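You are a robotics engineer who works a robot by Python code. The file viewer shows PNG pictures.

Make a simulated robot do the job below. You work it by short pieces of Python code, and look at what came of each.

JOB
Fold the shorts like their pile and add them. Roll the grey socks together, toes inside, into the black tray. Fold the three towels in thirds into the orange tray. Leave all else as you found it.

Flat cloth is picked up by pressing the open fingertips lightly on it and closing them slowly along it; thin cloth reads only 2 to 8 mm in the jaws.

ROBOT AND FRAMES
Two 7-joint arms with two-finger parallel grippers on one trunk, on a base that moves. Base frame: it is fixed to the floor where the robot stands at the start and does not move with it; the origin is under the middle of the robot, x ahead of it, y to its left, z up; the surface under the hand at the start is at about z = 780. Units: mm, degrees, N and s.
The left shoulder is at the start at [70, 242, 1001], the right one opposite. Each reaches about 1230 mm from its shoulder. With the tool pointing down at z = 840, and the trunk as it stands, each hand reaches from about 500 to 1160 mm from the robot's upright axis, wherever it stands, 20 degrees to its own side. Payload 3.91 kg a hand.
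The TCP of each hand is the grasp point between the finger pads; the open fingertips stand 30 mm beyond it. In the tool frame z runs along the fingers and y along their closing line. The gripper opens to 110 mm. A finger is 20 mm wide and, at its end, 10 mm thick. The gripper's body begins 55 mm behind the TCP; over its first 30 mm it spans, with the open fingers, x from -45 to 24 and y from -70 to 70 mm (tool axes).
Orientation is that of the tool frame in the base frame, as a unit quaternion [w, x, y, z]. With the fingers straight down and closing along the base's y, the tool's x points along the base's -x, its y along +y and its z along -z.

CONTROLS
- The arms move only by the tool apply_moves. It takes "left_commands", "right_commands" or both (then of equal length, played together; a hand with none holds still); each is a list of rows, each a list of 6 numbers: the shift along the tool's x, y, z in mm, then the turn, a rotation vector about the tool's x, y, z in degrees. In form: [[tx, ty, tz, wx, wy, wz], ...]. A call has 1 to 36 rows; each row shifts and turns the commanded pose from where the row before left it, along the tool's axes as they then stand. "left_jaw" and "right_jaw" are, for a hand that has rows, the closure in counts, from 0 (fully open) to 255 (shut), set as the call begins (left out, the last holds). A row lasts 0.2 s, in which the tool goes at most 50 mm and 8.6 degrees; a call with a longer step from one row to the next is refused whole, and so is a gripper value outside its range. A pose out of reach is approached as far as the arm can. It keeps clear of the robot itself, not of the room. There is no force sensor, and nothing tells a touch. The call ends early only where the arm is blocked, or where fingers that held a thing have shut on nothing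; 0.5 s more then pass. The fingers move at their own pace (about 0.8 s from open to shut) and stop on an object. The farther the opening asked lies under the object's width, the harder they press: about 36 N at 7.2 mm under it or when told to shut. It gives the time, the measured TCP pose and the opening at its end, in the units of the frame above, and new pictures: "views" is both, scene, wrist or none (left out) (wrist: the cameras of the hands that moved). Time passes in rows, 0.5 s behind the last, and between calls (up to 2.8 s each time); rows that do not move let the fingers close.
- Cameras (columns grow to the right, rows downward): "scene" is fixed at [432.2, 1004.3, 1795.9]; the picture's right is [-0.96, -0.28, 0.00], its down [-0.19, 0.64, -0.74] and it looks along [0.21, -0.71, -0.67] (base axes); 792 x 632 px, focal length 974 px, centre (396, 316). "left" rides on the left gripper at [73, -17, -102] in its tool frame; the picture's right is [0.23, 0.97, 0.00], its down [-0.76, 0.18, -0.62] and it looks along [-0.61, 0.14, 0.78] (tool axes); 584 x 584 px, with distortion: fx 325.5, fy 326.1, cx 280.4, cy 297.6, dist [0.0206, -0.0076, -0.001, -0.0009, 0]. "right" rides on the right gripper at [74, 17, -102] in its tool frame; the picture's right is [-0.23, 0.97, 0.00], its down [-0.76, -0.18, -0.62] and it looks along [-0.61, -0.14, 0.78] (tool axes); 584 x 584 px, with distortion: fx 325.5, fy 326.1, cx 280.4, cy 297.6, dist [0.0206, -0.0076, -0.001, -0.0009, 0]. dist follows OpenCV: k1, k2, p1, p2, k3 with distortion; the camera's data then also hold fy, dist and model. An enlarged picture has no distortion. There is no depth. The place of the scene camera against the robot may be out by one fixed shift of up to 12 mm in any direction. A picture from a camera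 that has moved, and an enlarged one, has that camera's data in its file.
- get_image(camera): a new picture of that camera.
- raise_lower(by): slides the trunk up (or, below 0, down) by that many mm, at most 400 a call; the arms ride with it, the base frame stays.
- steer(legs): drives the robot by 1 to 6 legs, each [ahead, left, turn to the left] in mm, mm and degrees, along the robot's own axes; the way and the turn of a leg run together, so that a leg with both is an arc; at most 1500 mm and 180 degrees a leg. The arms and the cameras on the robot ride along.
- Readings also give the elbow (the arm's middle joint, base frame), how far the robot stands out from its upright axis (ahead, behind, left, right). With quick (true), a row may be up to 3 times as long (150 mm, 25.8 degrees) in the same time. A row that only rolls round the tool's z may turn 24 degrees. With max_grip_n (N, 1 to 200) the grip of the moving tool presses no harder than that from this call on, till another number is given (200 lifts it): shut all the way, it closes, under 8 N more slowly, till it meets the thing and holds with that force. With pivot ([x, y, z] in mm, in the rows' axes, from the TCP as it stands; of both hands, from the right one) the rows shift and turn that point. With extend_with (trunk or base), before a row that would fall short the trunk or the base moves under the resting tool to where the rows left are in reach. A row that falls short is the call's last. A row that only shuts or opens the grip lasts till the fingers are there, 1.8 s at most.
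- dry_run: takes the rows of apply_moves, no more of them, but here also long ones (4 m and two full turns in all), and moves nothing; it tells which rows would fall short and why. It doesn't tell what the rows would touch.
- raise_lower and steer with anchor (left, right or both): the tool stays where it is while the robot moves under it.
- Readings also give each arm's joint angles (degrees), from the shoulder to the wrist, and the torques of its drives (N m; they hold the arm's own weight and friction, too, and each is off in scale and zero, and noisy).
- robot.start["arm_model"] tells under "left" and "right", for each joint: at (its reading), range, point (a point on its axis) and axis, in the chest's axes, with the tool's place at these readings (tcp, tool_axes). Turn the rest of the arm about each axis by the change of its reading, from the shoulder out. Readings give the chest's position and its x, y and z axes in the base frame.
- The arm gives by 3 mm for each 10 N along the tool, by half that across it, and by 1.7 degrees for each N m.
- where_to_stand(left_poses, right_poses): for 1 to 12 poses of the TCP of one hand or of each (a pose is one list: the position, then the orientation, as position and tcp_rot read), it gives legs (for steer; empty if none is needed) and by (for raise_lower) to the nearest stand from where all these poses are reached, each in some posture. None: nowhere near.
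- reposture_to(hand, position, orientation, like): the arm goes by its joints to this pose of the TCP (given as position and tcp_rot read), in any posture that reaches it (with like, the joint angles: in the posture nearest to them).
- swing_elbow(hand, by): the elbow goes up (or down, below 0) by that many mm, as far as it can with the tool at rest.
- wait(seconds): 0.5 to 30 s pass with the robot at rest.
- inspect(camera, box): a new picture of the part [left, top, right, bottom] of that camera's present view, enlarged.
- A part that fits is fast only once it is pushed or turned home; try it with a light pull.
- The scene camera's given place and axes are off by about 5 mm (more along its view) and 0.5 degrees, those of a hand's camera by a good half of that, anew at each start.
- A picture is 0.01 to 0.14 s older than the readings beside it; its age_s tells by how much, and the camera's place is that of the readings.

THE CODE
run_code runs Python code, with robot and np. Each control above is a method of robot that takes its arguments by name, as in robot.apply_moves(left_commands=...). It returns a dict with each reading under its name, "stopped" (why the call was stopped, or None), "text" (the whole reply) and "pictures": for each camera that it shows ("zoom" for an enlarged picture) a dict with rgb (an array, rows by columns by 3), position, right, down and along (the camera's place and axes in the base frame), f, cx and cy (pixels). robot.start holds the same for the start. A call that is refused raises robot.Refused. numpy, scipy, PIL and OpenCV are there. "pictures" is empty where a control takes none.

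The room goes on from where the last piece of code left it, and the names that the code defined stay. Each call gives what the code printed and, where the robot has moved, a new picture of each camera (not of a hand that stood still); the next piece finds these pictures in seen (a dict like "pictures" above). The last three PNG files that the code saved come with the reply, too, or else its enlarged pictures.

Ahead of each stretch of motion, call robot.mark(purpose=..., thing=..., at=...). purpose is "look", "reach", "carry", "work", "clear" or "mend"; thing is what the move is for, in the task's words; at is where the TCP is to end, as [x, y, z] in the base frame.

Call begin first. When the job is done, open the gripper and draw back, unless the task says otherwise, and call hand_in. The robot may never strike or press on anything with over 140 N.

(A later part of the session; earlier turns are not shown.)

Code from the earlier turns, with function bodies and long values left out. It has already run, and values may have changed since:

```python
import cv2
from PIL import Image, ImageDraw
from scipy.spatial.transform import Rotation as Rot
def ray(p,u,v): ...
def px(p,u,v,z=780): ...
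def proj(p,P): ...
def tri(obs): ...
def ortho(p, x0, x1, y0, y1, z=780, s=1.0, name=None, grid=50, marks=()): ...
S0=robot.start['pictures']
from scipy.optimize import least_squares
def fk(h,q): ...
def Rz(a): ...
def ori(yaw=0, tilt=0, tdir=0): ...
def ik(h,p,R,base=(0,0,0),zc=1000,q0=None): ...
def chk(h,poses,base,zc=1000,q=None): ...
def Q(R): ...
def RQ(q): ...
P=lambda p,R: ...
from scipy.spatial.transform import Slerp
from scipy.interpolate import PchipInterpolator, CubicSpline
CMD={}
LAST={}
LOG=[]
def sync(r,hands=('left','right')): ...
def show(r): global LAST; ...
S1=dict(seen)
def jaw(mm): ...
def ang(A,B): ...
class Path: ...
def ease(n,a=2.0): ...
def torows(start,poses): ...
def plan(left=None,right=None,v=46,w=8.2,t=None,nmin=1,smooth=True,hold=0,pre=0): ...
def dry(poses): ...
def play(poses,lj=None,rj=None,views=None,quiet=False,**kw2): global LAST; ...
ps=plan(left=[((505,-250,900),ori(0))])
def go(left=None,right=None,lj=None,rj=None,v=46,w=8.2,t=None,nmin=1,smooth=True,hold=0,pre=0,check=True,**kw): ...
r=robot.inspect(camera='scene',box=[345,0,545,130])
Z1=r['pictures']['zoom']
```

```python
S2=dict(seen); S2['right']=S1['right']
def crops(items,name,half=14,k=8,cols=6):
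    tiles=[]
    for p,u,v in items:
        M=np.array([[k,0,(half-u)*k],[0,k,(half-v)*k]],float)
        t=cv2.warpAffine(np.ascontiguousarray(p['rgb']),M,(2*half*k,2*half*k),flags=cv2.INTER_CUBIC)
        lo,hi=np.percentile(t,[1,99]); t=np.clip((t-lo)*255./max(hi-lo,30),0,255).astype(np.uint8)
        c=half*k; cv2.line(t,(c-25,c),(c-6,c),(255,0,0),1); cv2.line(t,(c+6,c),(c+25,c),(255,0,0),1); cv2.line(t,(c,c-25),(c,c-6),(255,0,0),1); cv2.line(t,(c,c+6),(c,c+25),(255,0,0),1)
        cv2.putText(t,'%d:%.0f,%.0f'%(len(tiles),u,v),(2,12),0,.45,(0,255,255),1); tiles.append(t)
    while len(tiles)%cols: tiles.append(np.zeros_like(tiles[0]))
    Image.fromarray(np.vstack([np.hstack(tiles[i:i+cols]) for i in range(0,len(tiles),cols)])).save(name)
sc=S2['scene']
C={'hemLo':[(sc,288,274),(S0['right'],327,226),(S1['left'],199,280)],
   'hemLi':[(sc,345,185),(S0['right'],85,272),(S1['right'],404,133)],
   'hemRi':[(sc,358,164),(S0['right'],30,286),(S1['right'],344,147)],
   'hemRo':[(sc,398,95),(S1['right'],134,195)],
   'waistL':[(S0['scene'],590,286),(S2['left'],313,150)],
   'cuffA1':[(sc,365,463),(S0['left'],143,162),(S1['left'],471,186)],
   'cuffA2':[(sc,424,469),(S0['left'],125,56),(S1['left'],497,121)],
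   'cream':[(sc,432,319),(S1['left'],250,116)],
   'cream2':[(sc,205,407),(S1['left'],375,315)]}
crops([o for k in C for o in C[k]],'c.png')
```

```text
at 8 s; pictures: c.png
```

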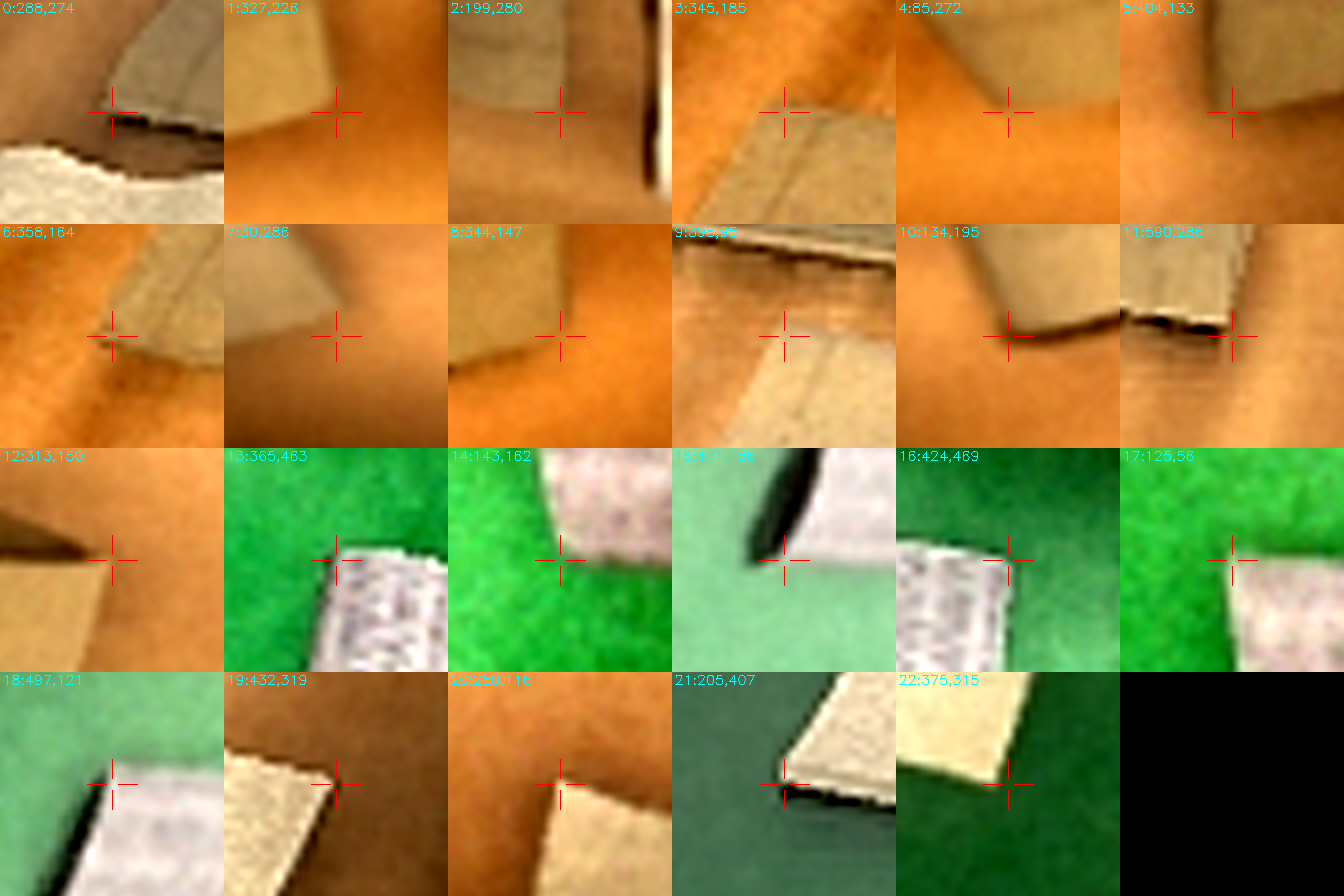

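```python
F=[(S0['scene'],351.5,486),(S0['scene'],326,204),(S1['scene'],426,185),(S1['scene'],382,16),(S0['scene'],351,162),(S1['scene'],449,138)]
G=[(S0['left'],158,200),(S0['left'],404,253),(S0['left'],388,287),(S0['right'],402,198),(S0['right'],157,253),(S0['right'],173,285),(S2['left'],230,214),(S2['left'],343,240),(S2['left'],331,275)]
crops(F+G,'c.png',half=16,k=7)
def toolproj(p,r,h,q): 
    return proj(p,np.array(r[h+'_position'])+RQ(r[h+'_tcp_rot'])@np.array(q,float))
for h in('left','right'):
    for q in[(10,55,30),(-10,55,30),(10,-55,30),(-10,-55,30)]:
        print(h,q,toolproj(S0[h],robot.start,h,q).round(1))
    print(h,'scene',toolproj(S0['scene'],robot.start,h,(0,65,30)).round(1),toolproj(S0['scene'],robot.start,h,(0,-55,30)).round(1))
```

```text
left (10, 55, 30) [399.6 251.1]
left (-10, 55, 30) [381.6 284.8]
left (10, -55, 30) [157.9 198.2]
left (-10, -55, 30) [157.9 239.8]
left scene [349.8 478.6] [383.2 398.9]
right (10, 55, 30) [401.2 198.9]
right (-10, 55, 30) [401.  240.6]
right (10, -55, 30) [158.6 250.7]
right (-10, -55, 30) [176.7 284.5]
right scene [323.4 196.8] [349.2 154.2]
at 8 s; pictures: c.png
```

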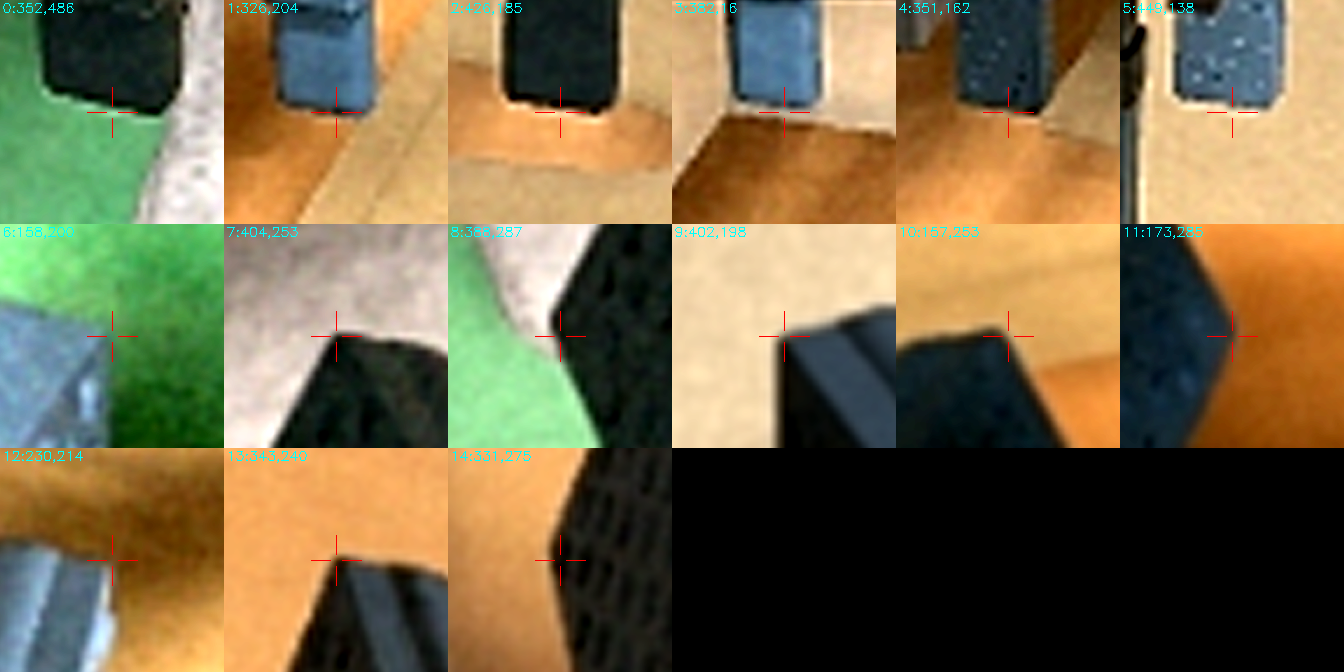

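```python
def tp(pos,quat,q): return np.array(pos)+RQ(quat)@np.array(q,float)
st=robot.start
S1L=([691.2,-65.4,1128.2],[-0.001,-0.004,1.0,0.0]); S1R=([903.9,-561.4,1113.1],[-0.002,-0.005,1.0,-0.001])
S0L=(st['left_position'],st['left_tcp_rot']); S0R=(st['right_position'],st['right_tcp_rot'])
KN=[('scene',sc,351,485.3,tp(*S0L,(0,64.5,29.5)),1),('scene',sc,324.5,203.8,tp(*S0R,(0,64.5,29.5)),1),('scene',sc,425.5,184.8,tp(*S1L,(0,64.5,29.5)),1),
    ('scene',sc,381.3,15.7,tp(*S1R,(0,64.5,29.5)),1),('scene',sc,349.5,162,tp(*S0R,(0,-55,30)),1),('scene',sc,448,137,tp(*S1L,(0,-55,30)),1),
    ('left',S0['left'],158,200,tp(*S0L,(10,-55,30)),2.5),('left',S0['left'],404,252.5,tp(*S0L,(10,55,30)),2.5),('left',S0['left'],387,285,tp(*S0L,(-10,55,30)),2.5),
    ('right',S0['right'],401.5,198,tp(*S0R,(10,55,30)),2.5),('right',S0['right'],156,252,tp(*S0R,(10,-55,30)),2.5),('right',S0['right'],173,284,tp(*S0R,(-10,-55,30)),2.5)]
C={'hemLo':[('scene',sc,287,273.8),('right',S0['right'],327,225.5),('left',S1['left'],199.5,280)],
   'hemLi':[('scene',sc,343,184.3),('right',S0['right'],84.5,272),('right',S1['right'],402.5,133)],
   'hemRi':[('scene',sc,356.7,164.3),('right',S0['right'],31,283),('right',S1['right'],344.7,147)],
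   'hemRo':[('scene',sc,397.5,94),('right',S1['right'],134.3,195)],
   'waistL':[('scene',sc,589.7,285),('left',S2['left'],312.5,150)],
   'cuffA1':[('scene',sc,365,461.5),('left',S0['left'],143,162),('left',S1['left'],470.5,186.3)],
   'cuffA2':[('scene',sc,424.3,468.3),('left',S0['left'],124,55.5),('left',S1['left'],496.5,119)],
   'cream':[('scene',sc,432,318.3),('left',S1['left'],249.7,115.5)],
   'cream2':[('scene',sc,204.5,406),('left',S1['left'],373.5,315)]}
CORR={k:np.zeros(6) for k in('scene','left','right')}
def cor(p,cam,c=None):
    c=CORR[cam] if c is None else c
    A=np.array([p['right'],p['down'],p['along']]).T
    q=dict(p); q['position']=np.array(p['position'])+A@c[:3]
    if cam=='x': return q
    A2=A@Rot.from_rotvec(np.radians(c[3:])).as_matrix()
    q['right'],q['down'],q['along']=A2.T; return q
names=list(C)
def bundle():
    X0=np.array([px(C[k][1][1],*C[k][1][2:],783) for k in names])
    def f(x):
        cs=dict(scene=x[:6],left=x[6:12],right=x[12:18]); X=x[18:].reshape(-1,3); res=[]
        res+=list(x[:3]/9)+list(x[3:6]/.5)+list(x[6:9]/2)+list(x[9:12]/.3)+list(x[12:15]/2)+list(x[15:18]/.3)
        for cam,p,u,v,Pw,sg in KN: res+=list((proj(cor(p,cam,cs[cam]),Pw)-[u,v])/sg)
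        for k,Pw in zip(names,X):
            for cam,p,u,v in C[k]: res+=list((proj(cor(p,cam,cs[cam]),Pw)-[u,v])/1.0)
        zs=[X[names.index(k)][2] for k in names if k.startswith(('hem','waist'))]
        res+=list((np.array(zs)-np.mean(zs))/1.0)
        return np.array(res)
    r=least_squares(f,np.r_[np.zeros(18),X0.ravel()],loss='soft_l1')
    CORR.update(scene=r.x[:6],left=r.x[6:12],right=r.x[12:18])
    print({k:v.round(2) for k,v in CORR.items()}); print(r.fun[18:].round(1))
    for k,Pw in zip(names,r.x[18:].reshape(-1,3)): print(k,Pw.round(1))
bundle()
ortho(cor(S0['scene'],'scene'),420,1120,-1200,-100,z=783,s=1.1,name='o1.png')
ortho(cor(Z1,'scene'),720,1120,-1200,-740,z=800,s=2,name='o2.png')
```

```text
{'scene': array([-0.18,  2.51, -0.8 ,  0.53, -0.05,  0.01]), 'left': array([-1.45, -0.73,  1.73, -0.02,  0.09, -0.1 ]), 'right': array([ 0.62, -0.28,  0.61, -0.16, -0.04,  0.25])}
[-0.1 -0.5  0.1  0.2 -0.  -0.1 -0.5 -0.9  0.7 -0.  -0.3  0.6  0.6 -0.7
 -0.2 -0.1 -0.8  0.5 -0.5 -0.2  0.3 -0.5  0.9  0.2 -0.7  0.6 -0.7 -0.
  0.4 -0.3  0.8 -0.4 -0.2  0.   0.6  0.4 -0.9 -0.2 -0.4 -0.1  0.3 -0.1
  0.7 -0.2  0.2  0.2 -0.6  0.5 -0.1 -0.2  0.2 -0.2  0.2  0.1 -0.1 -0.1
  0.4  0.6 -0.3  0.4  0.2 -0.1  0.1  0.  -0.   0.1  0.1  0.1 -0.1  0.2
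  0.5 -0.5 -0.3 -0.1  0.4]
hemLo [ 959.3 -139.   783. ]
hemLi [ 954.5 -419.2  782. ]
hemRi [ 954.  -489.2  782.2]
hemRo [ 953.2 -773.2  782.4]
waistL [ 476.6 -251.3  782.8]
cuffA1 [712.  205.7 785.9]
cuffA2 [633.2 191.2 780.4]
cream [ 700.9 -102.1  782.3]
cream2 [960.5 174.4 786.7]
at 8 s; pictures: o1.png, o2.png
```

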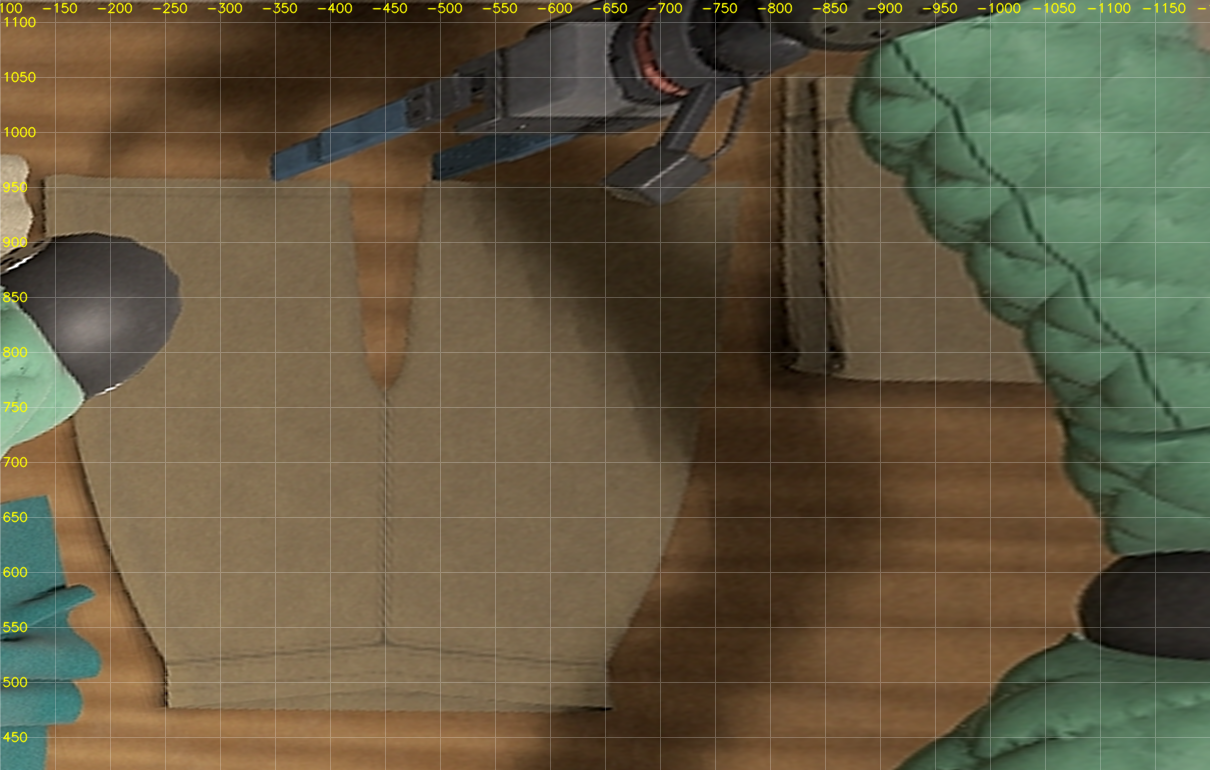

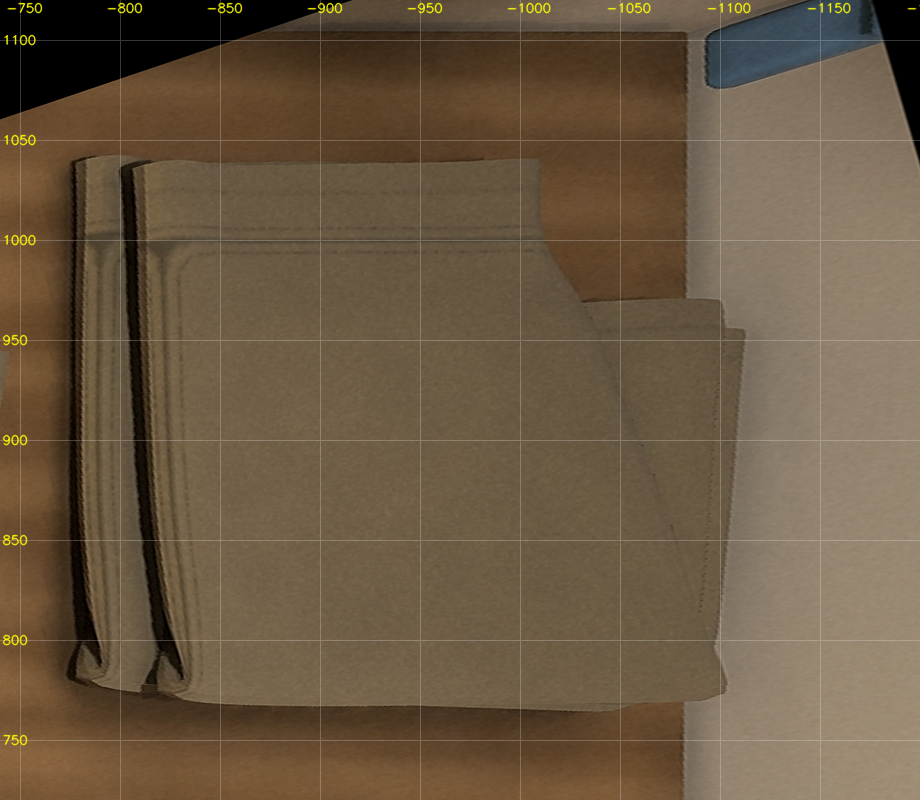

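```python
for a,b in(((23,284),(181,131)),((132,258),(84,284))):
    print(tri([(cor(S1['right'],'right'),*a),(cor(Z1,'scene'),*b)]))
robot.mark(purpose='reach',thing='shorts',at=[934,-172,810])
r=go(left=[((500,-275,890),ori(0)),((500,-282,850),ori(0)),((500,-282,822),ori(0))],
     right=[((925,-260,920),ori(0)),((934,-172,852),ori(0)),((934,-172,822),ori(0))],rj=50,t=[0,.68,.92,1])
print(r['left_joint torques'],r['right_joint torques'])
r=go(left=[((500,-282,809),ori(0))],right=[((934,-172,809),ori(0))],v=6)
print(r['left_joint torques'],r['right_joint torques'])
```

```text
(array([1036.5600549 , -994.33178733,  807.70917628]), [0.6, 0.6])
(array([1035.79687257, -814.6907403 ,  799.98782497]), [1.5, 1.5])
t 12.2 stopped: None base [30.0, -396.7, 0.4] chest z 1117.3
  left [499.4, -281.6, 823.1] cmd [ 500. -282.  822.] gap 49.7 q [96, 44, -112, 141, 79, -76, 97] el [507.0, 198.0, 1150.0]
  right [933.9, -173.1, 824.2] cmd [ 934. -172.  822.] gap 49.7 q [88, -2, -99, 58, 93, -81, 60] el [643.0, -584.0, 1096.0]
[39.24, -2.96, 11.93, 2.6, 0.33, -0.11, -0.03] [41.4, -0.48, 18.73, -0.66, -0.43, 0.39, 0.0]
t 13.4 stopped: None base [30.0, -396.7, 0.4] chest z 1122.0
  left [499.0, -281.7, 812.9] cmd [ 500. -282.  809.] gap 49.9 q [95, 44, -112, 140, 77, -75, 97] el [508.0, 197.0, 1145.0]
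  right [933.3, -172.7, 812.4] cmd [ 934. -172.  809.] gap 49.7 q [88, -2, -100, 57, 93, -80, 60] el [642.0, -581.0, 1094.0]
[33.61, -1.16, 9.29, 1.89, 0.52, -0.36, -0.06] [39.83, 0.24, 15.26, -0.5, -0.32, 0.42, -0.1]
at 13 s; pictures: scene, right, left
```

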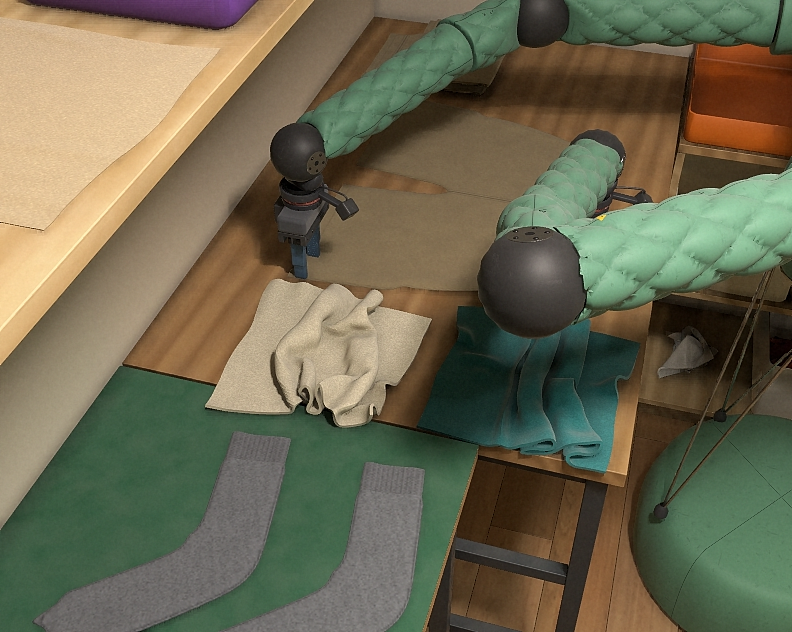

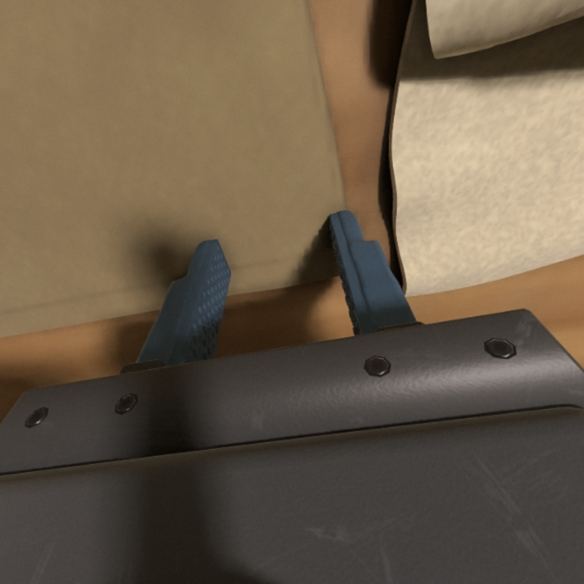

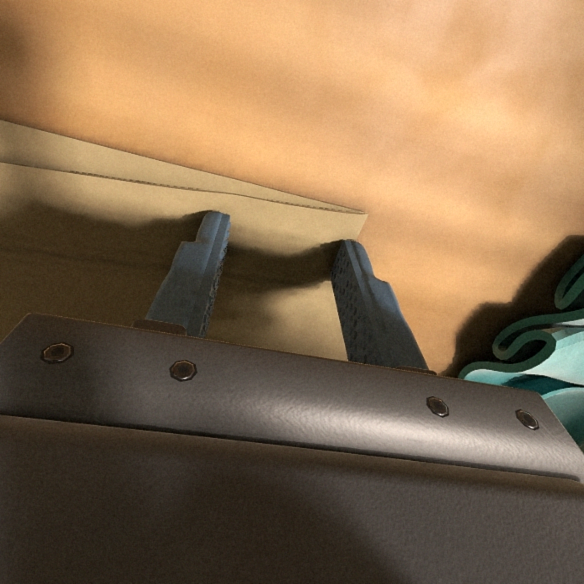

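```python
robot.mark(purpose='reach',thing='shorts',at=[934,-184,810])
r=go(left=[((500,-294,809.5),ori(0))],right=[((934,-184,809),ori(0))],lj=0,rj=0,nmin=3,hold=3,max_grip_n=30,check=False)
```

```text
t 14.9 stopped: None base [30.0, -396.8, 0.4] chest z 1121.8
  left [499.5, -294.2, 813.1] cmd [ 500.  -294.   809.5] gap 5.8 q [95, 42, -112, 140, 77, -75, 98] el [518.0, 186.0, 1143.0]
  right [933.3, -184.4, 813.0] cmd [ 934. -184.  809.] gap 9.4 q [88, -1, -100, 59, 92, -80, 60] el [643.0, -594.0, 1094.0]
at 15 s; pictures: scene, right, left
```

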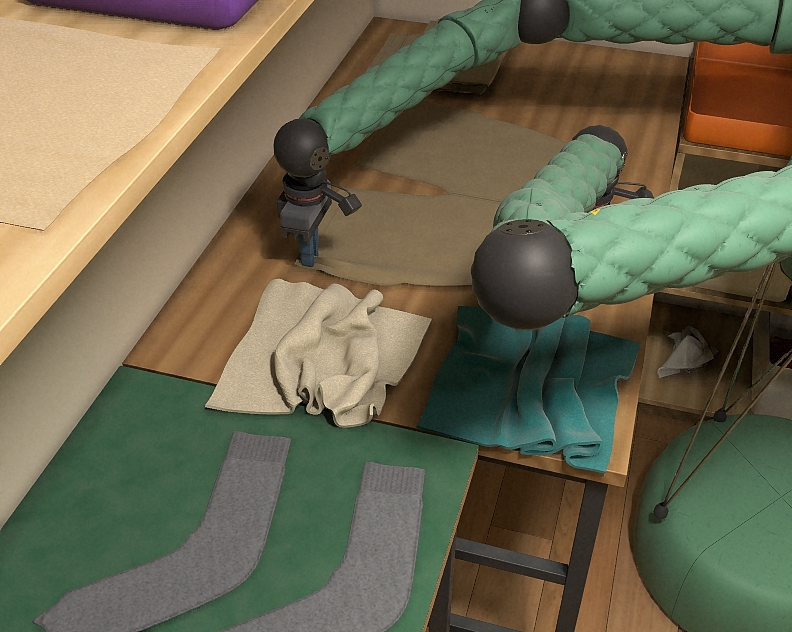

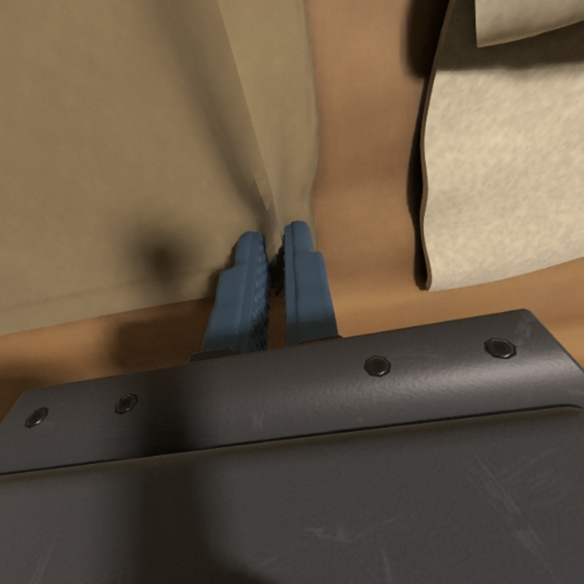

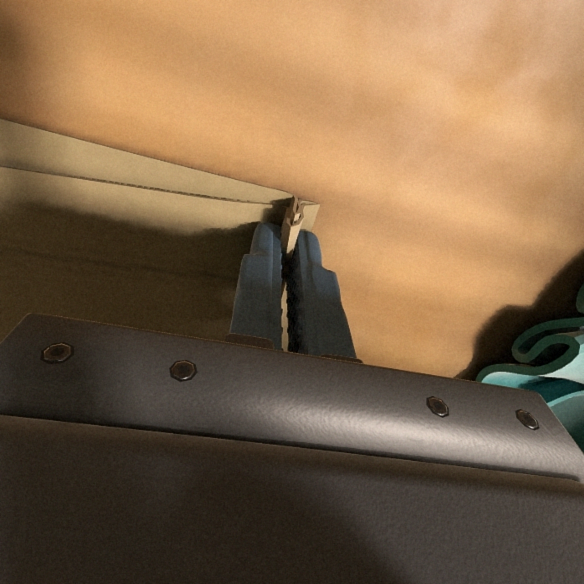

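```python
def zoom(cam,box,name=None):
    p=robot.inspect(camera=cam,box=box)['pictures']['zoom']
    if name: Image.fromarray(p['rgb']).save(name)
    return cor(p,cam)
def pic(cam): return cor(robot.get_image(camera=cam)['pictures'][cam],cam)
a=zoom('left',[220,160,360,300]); b=zoom('right',[200,140,360,300])
Image.fromarray(np.hstack([a['rgb'],b['rgb']])).save('z.png')
ortho(cor(seen['scene'],'scene'),420,1120,-900,-50,z=783,s=1.1,name='o1.png')
```

```text
at 15 s; pictures: z.png, o1.png
```

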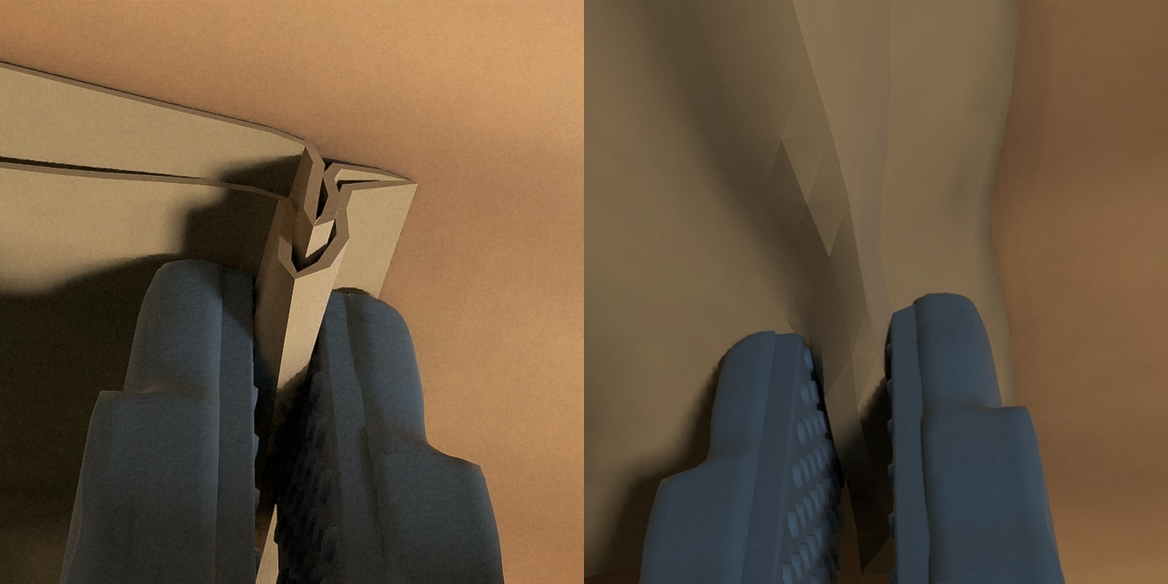

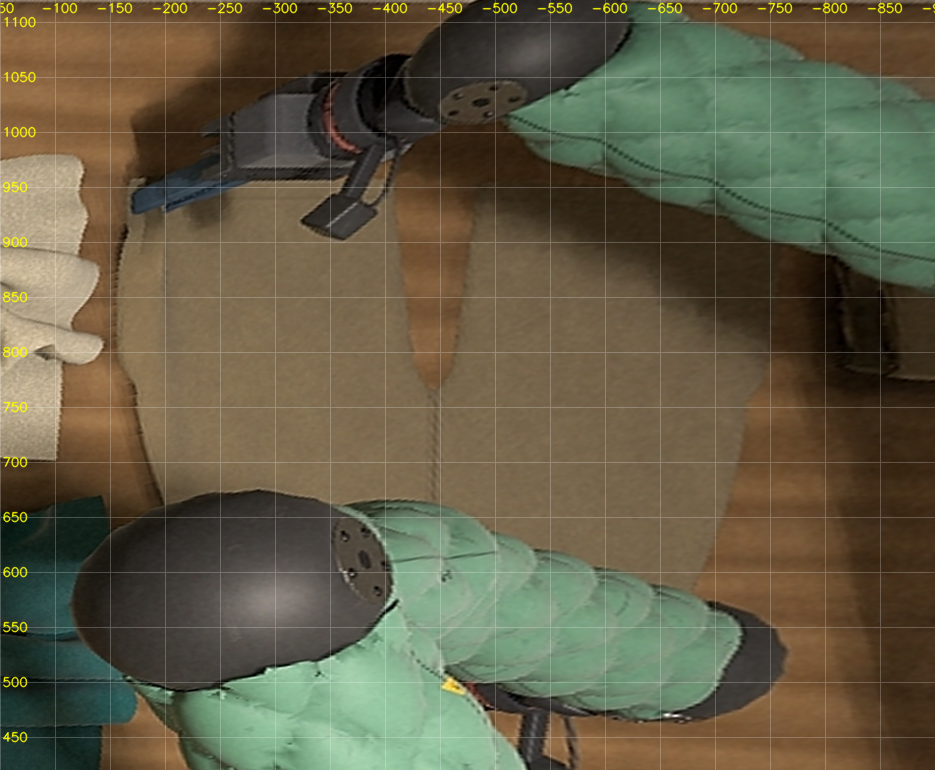

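```python
def tip(p,R): return (np.array(p,float)-30*R[:,2],R)
def arc(p0,p1,hmax,yaw,tiltend,tdir,n=10,t0=0.3,tilt0=0):
    # fingertip arc from p0 to p1
    p0=np.array(p0,float);p1=np.array(p1,float); W=[]
    for k in range(1,n+1):
        u=k/n; th=np.pi*u; s=(1-np.cos(th))/2
        p=p0+(p1-p0)*s; p[2]+=hmax*np.sin(th)
        tl=tilt0+(tiltend-tilt0)*np.clip((u-t0)/(0.95-t0),0,1)
        W.append(tip(p,ori(yaw,tl,tdir)))
    return W
WL=arc((500,-294,783),(499,-584,800),112,0,30,90)
WR=arc((934,-184,783),(931,-704,802),210,0,40,90)
ps=plan(left=WL,right=WR,v=36,t=np.linspace(0,1,11)); print(len(ps['left'])); print(dry(ps))
chk('left',WL[-3:],(30,-397,0),1120,LAST['left_joint angles']); chk('right',WR[-3:],(30,-397,0),1120,LAST['right_joint angles'])
```

```text
26
every row is in reach
  left [ 499. -568.  892.] err 0.0 [ 100.    1. -103.  114.  103.  -95.  111.] elbow [ 641. -183. 1204.]
  left [ 499. -591.  861.] err 0.0 [  99.   -4. -106.  110.  103.  -97.  111.] elbow [ 640. -226. 1187.]
  left [ 499. -599.  826.] err 0.0 [  97.   -6. -109.  107.  102.  -97.  111.] elbow [ 639. -247. 1167.]
  right [ 931. -670.  949.] err 0.0 [ 85.  48. -82.  82. 112. -77.  32.] elbow [  498. -1015.  1080.]
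  right [ 931. -709.  890.] err 0.0 [ 79.  50. -80.  80. 116. -73.  24.] elbow [  476. -1032.  1044.]
  right [ 931. -723.  825.] err 0.0 [ 73.  50. -80.  77. 118. -70.  18.] elbow [  469. -1033.  1012.]
at 15 s; pictures: scene
```

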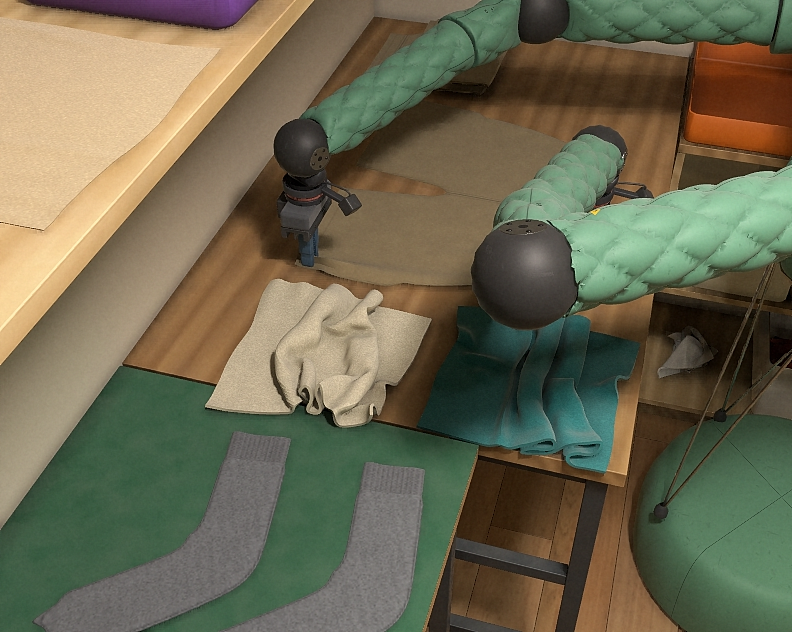

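```python
robot.mark(purpose='work',thing='shorts',at=[931,-723,825])
r=play(ps)
ortho(cor(robot.get_image(camera='scene')['pictures']['scene'],'scene'),420,1120,-900,-50,z=785,s=1.1,name='o1.png')
```

```text
t 20.5 stopped: None base [30.0, -396.8, 0.4] chest z 1119.7
  left [499.2, -601.4, 827.0] cmd [ 499. -599.  826.] gap 5.3 q [99, -7, -110, 108, 103, -95, 110] el [627.0, -252.0, 1194.0]
  right [930.4, -726.0, 826.8] cmd [ 931.  -723.3  825. ] gap 3.9 q [75, 52, -81, 79, 118, -69, 18] el [463.0, -1039.0, 1031.0]
at 21 s; pictures: scene, right, left, o1.png
```

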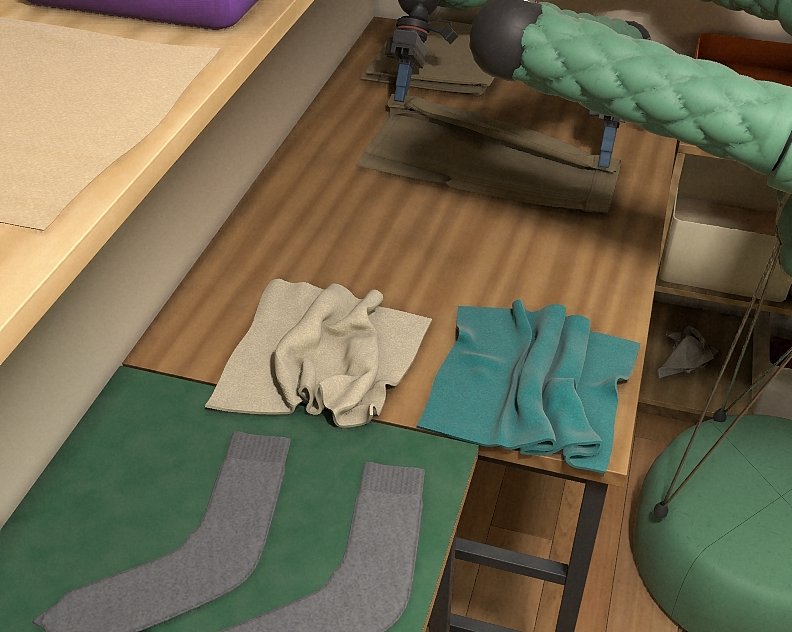

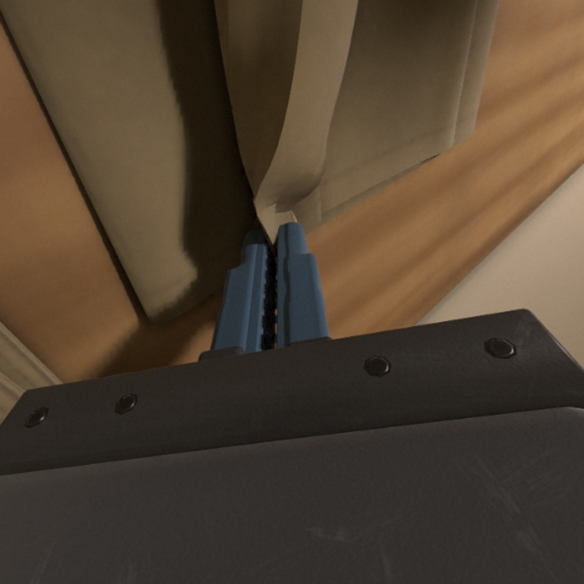

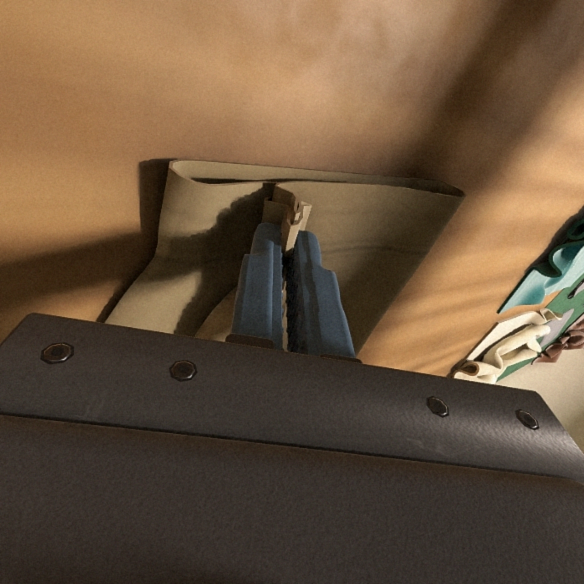

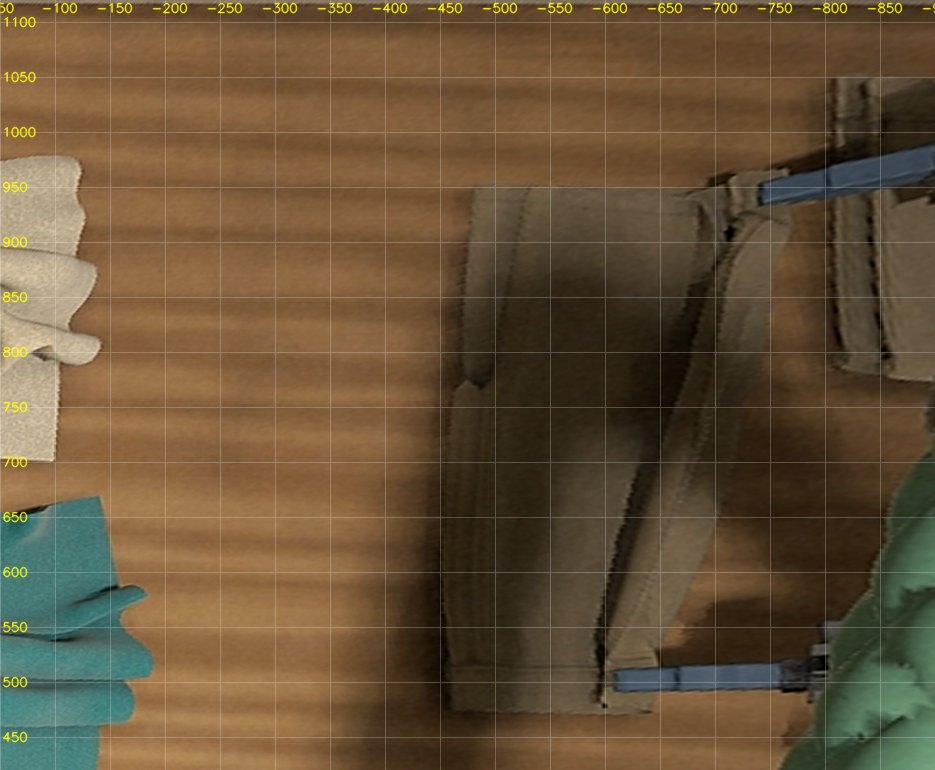

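```python
a=zoom('scene',[345,70,645,250],'z1.png'); b=zoom('right',[220,0,520,300],'z2.png'); c=zoom('left',[130,100,490,360],'z3.png')
```

```text
at 21 s; pictures: z1.png, z2.png, z3.png
```

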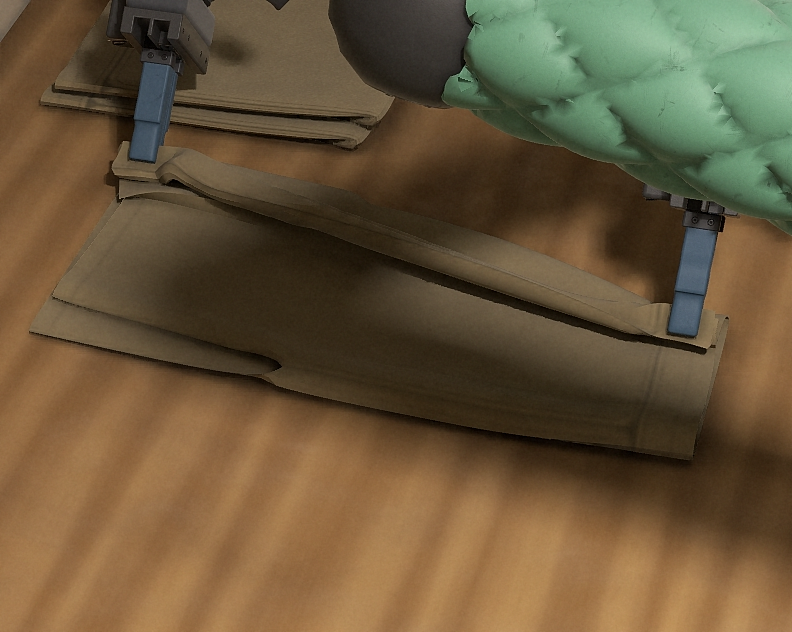

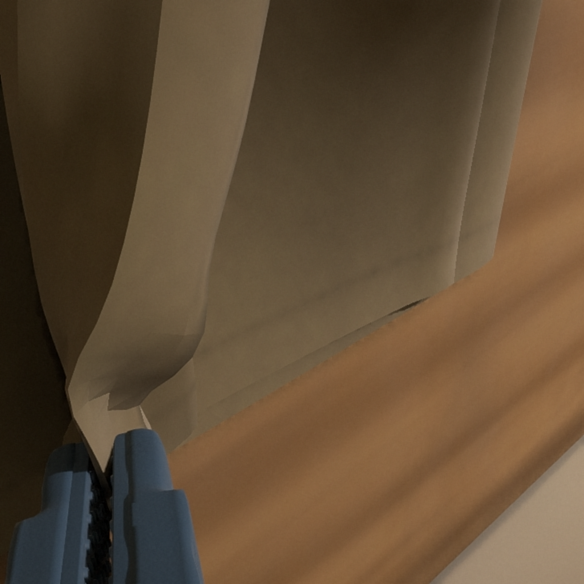

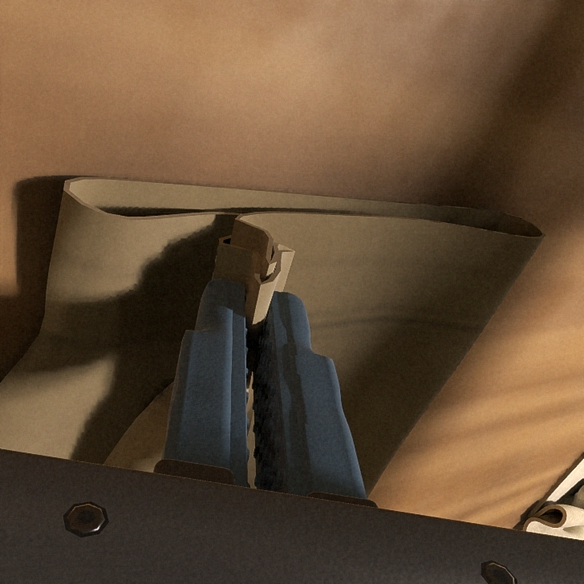

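```python
print('top inner',tri([(a,52,296),(b,456,283)])); print('bot inner',tri([(a,29,332),(b,495,257)]))
print('waist fold',tri([(a,692,459),(c,543,236)])); print('waist R',tri([(a,728,317),(c,66,179)]))
print('hem bot outer',px(cor(seen['right'],'right'),148,319,783))
for u,v in((270,378),(278,368),(450,422)): print(px(a,u,v,784))
```

```text
top inner (array([ 948.52662886, -525.79049646,  787.52181498]), [0.7, 0.7])
bot inner (array([ 952.60434154, -484.07576003,  781.56905976]), [0.7, 0.7])
waist fold (array([ 475.71559641, -446.42145011,  792.30117343]), [2.3, 2.3])
waist R (array([ 469.6526275 , -634.10288202,  788.11223439]), [1.5, 1.5])
hem bot outer [ 939.89617285 -769.34985913  783.        ]
[ 770.03020808 -471.64776615  784.        ]
[ 767.70756465 -485.44487877  784.        ]
[ 638.4437678  -454.26299026  784.        ]
at 21 s; pictures: none, as the robot has not moved
```

```python
a2=zoom('scene',[365,80,465,160],'z1.png'); b2=zoom('right',[120,130,380,340],'z2.png')
```

```text
at 21 s; pictures: z1.png, z2.png
```

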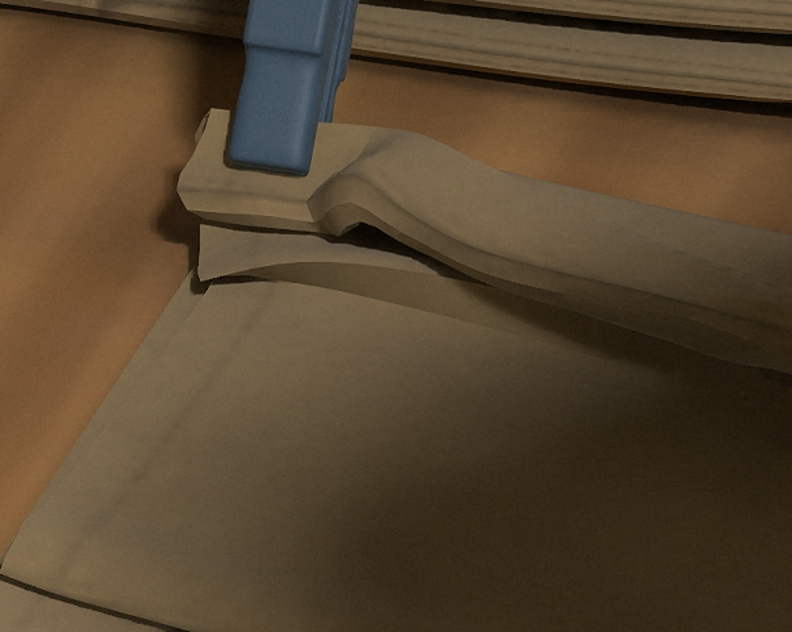

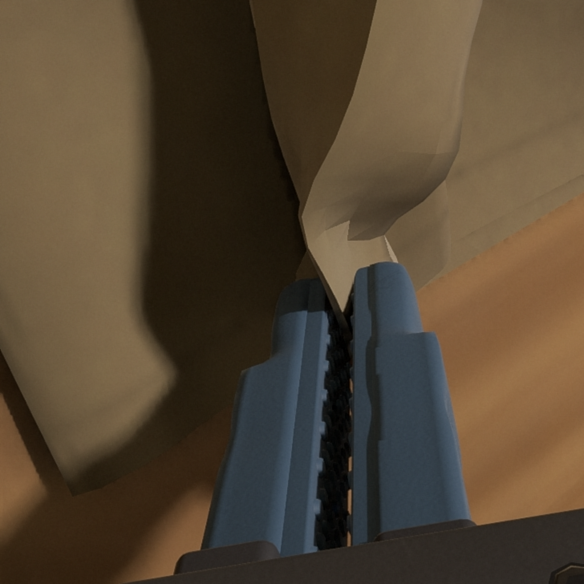

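```python
robot.mark(purpose='mend',thing='shorts',at=[932,-486,1030])
WL=[tip((499,-535,858),ori(0,22,90)),tip((499,-470,912),ori(0,12,90))]
WR=[tip((931,-605,905),ori(0,28,90)),tip((932,-482,1002),ori(0,12,90))]
r=go(left=WL,right=WR,v=38,t=[0,.5,1])
a=zoom('scene',[320,20,660,250],'z1.png')
```

```text
t 23.3 stopped: None base [30.0, -396.7, 0.4] chest z 1120.3
  left [498.9, -477.7, 942.2] cmd [ 499.  -476.2  941.3] gap 5.3 q [106, 15, -102, 127, 101, -87, 109] el [612.0, -48.0, 1257.0]
  right [930.7, -491.3, 1033.2] cmd [ 932.  -488.2 1031.3] gap 3.9 q [97, 32, -90, 83, 102, -85, 52] el [579.0, -895.0, 1182.0]
at 24 s; pictures: scene, right, left, z1.png
```

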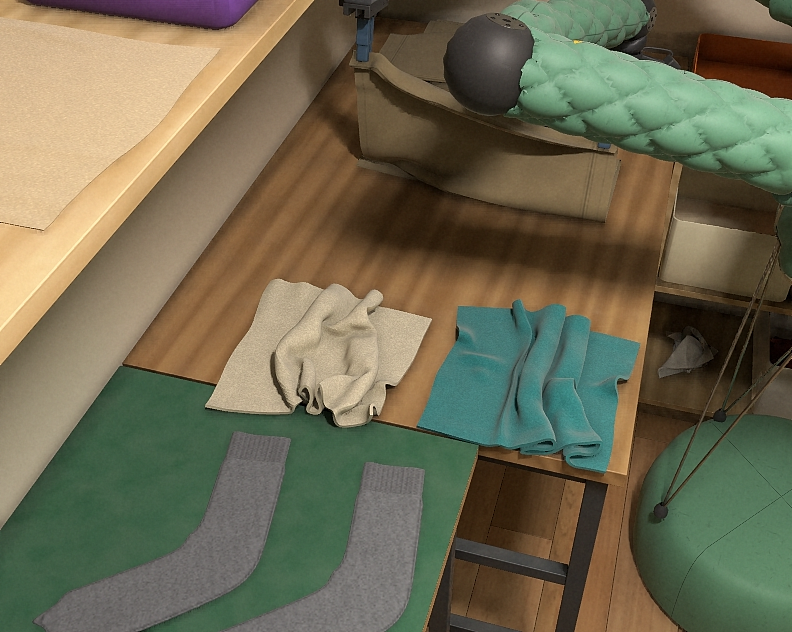

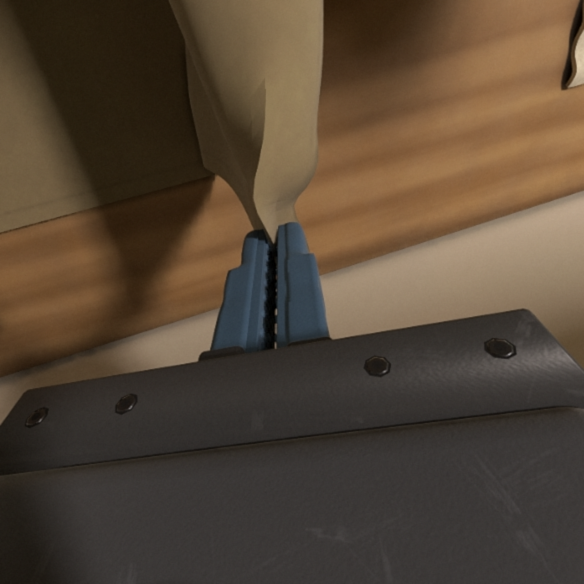

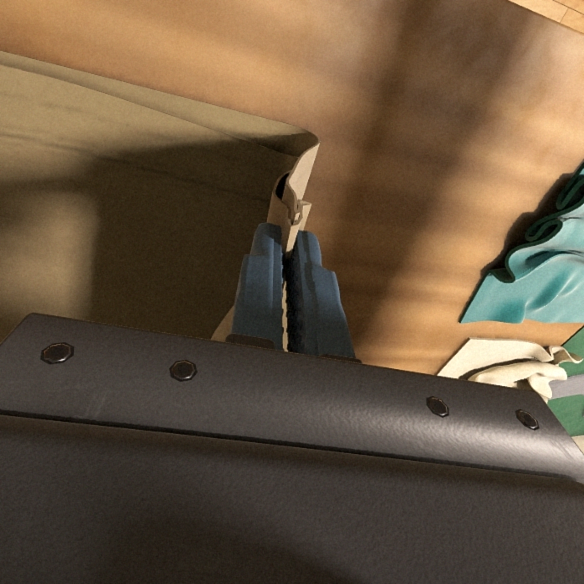

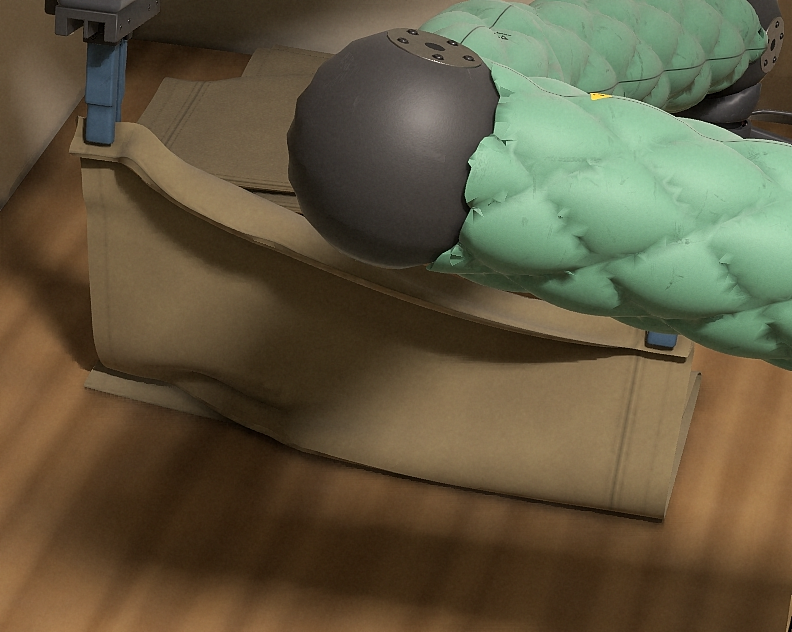

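```python
a2=zoom('scene',[340,120,460,210],'z1.png'); b2=zoom('right',[150,100,350,300],'z2.png')
print(px(a,83,385,782),px(a,664,519,784),px(a,700,372,783), px(a,225,418,783))
```

```text
[ 953.17246746 -485.38497046  782.        ] [ 473.96783229 -430.38303366  784.        ] [ 472.02392299 -645.74086743  783.        ] [ 828.53125609 -470.06407743  783.        ]
at 24 s; pictures: z1.png, z2.png
```

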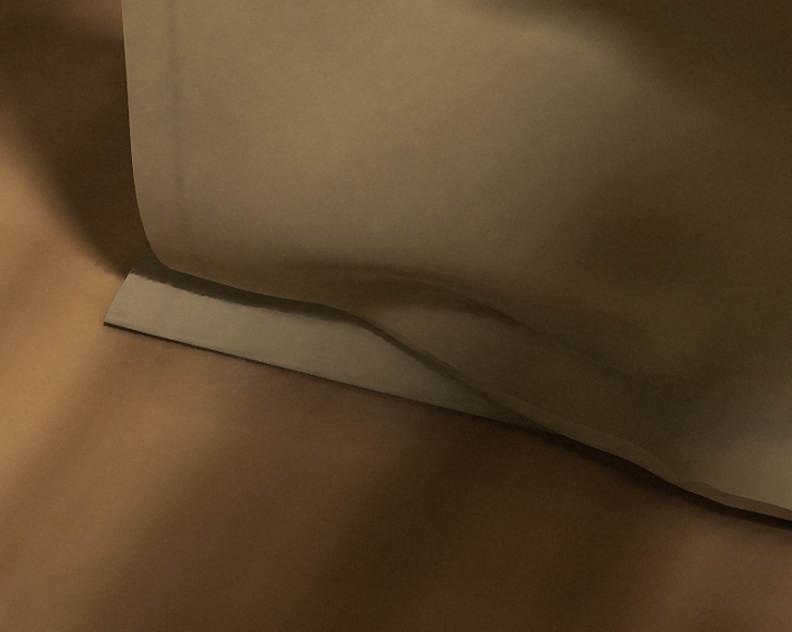

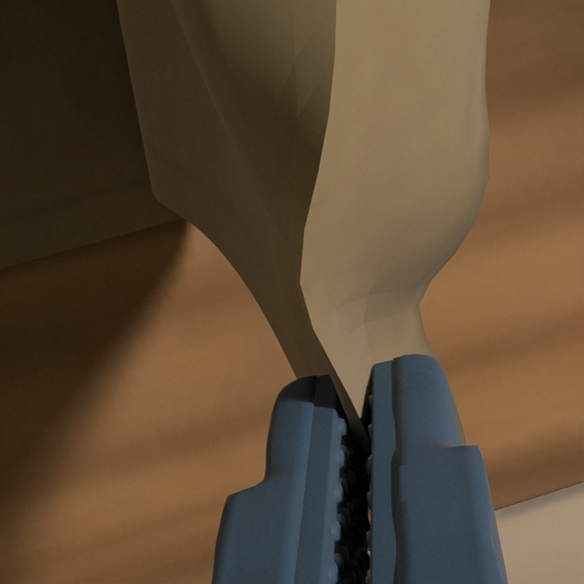

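```python
r=go(left=[tip((500,-455,922),ori(0,12,90))],right=[tip((930,-466,1034),ori(0,12,90))],v=20,hold=1)
a2=zoom('scene',[330,100,480,215],'z1.png')
```

```text
t 26.1 stopped: None base [30.0, -396.7, 0.4] chest z 1120.6
  left [499.1, -461.2, 952.6] cmd [ 500.  -461.2  951.3] gap 5.3 q [106, 17, -101, 129, 102, -87, 108] el [606.0, -29.0, 1263.0]
  right [929.0, -472.3, 1065.1] cmd [ 930.  -472.2 1063.3] gap 3.9 q [99, 31, -89, 82, 104, -87, 52] el [584.0, -881.0, 1199.0]
at 26 s; pictures: scene, right, left, z1.png
```

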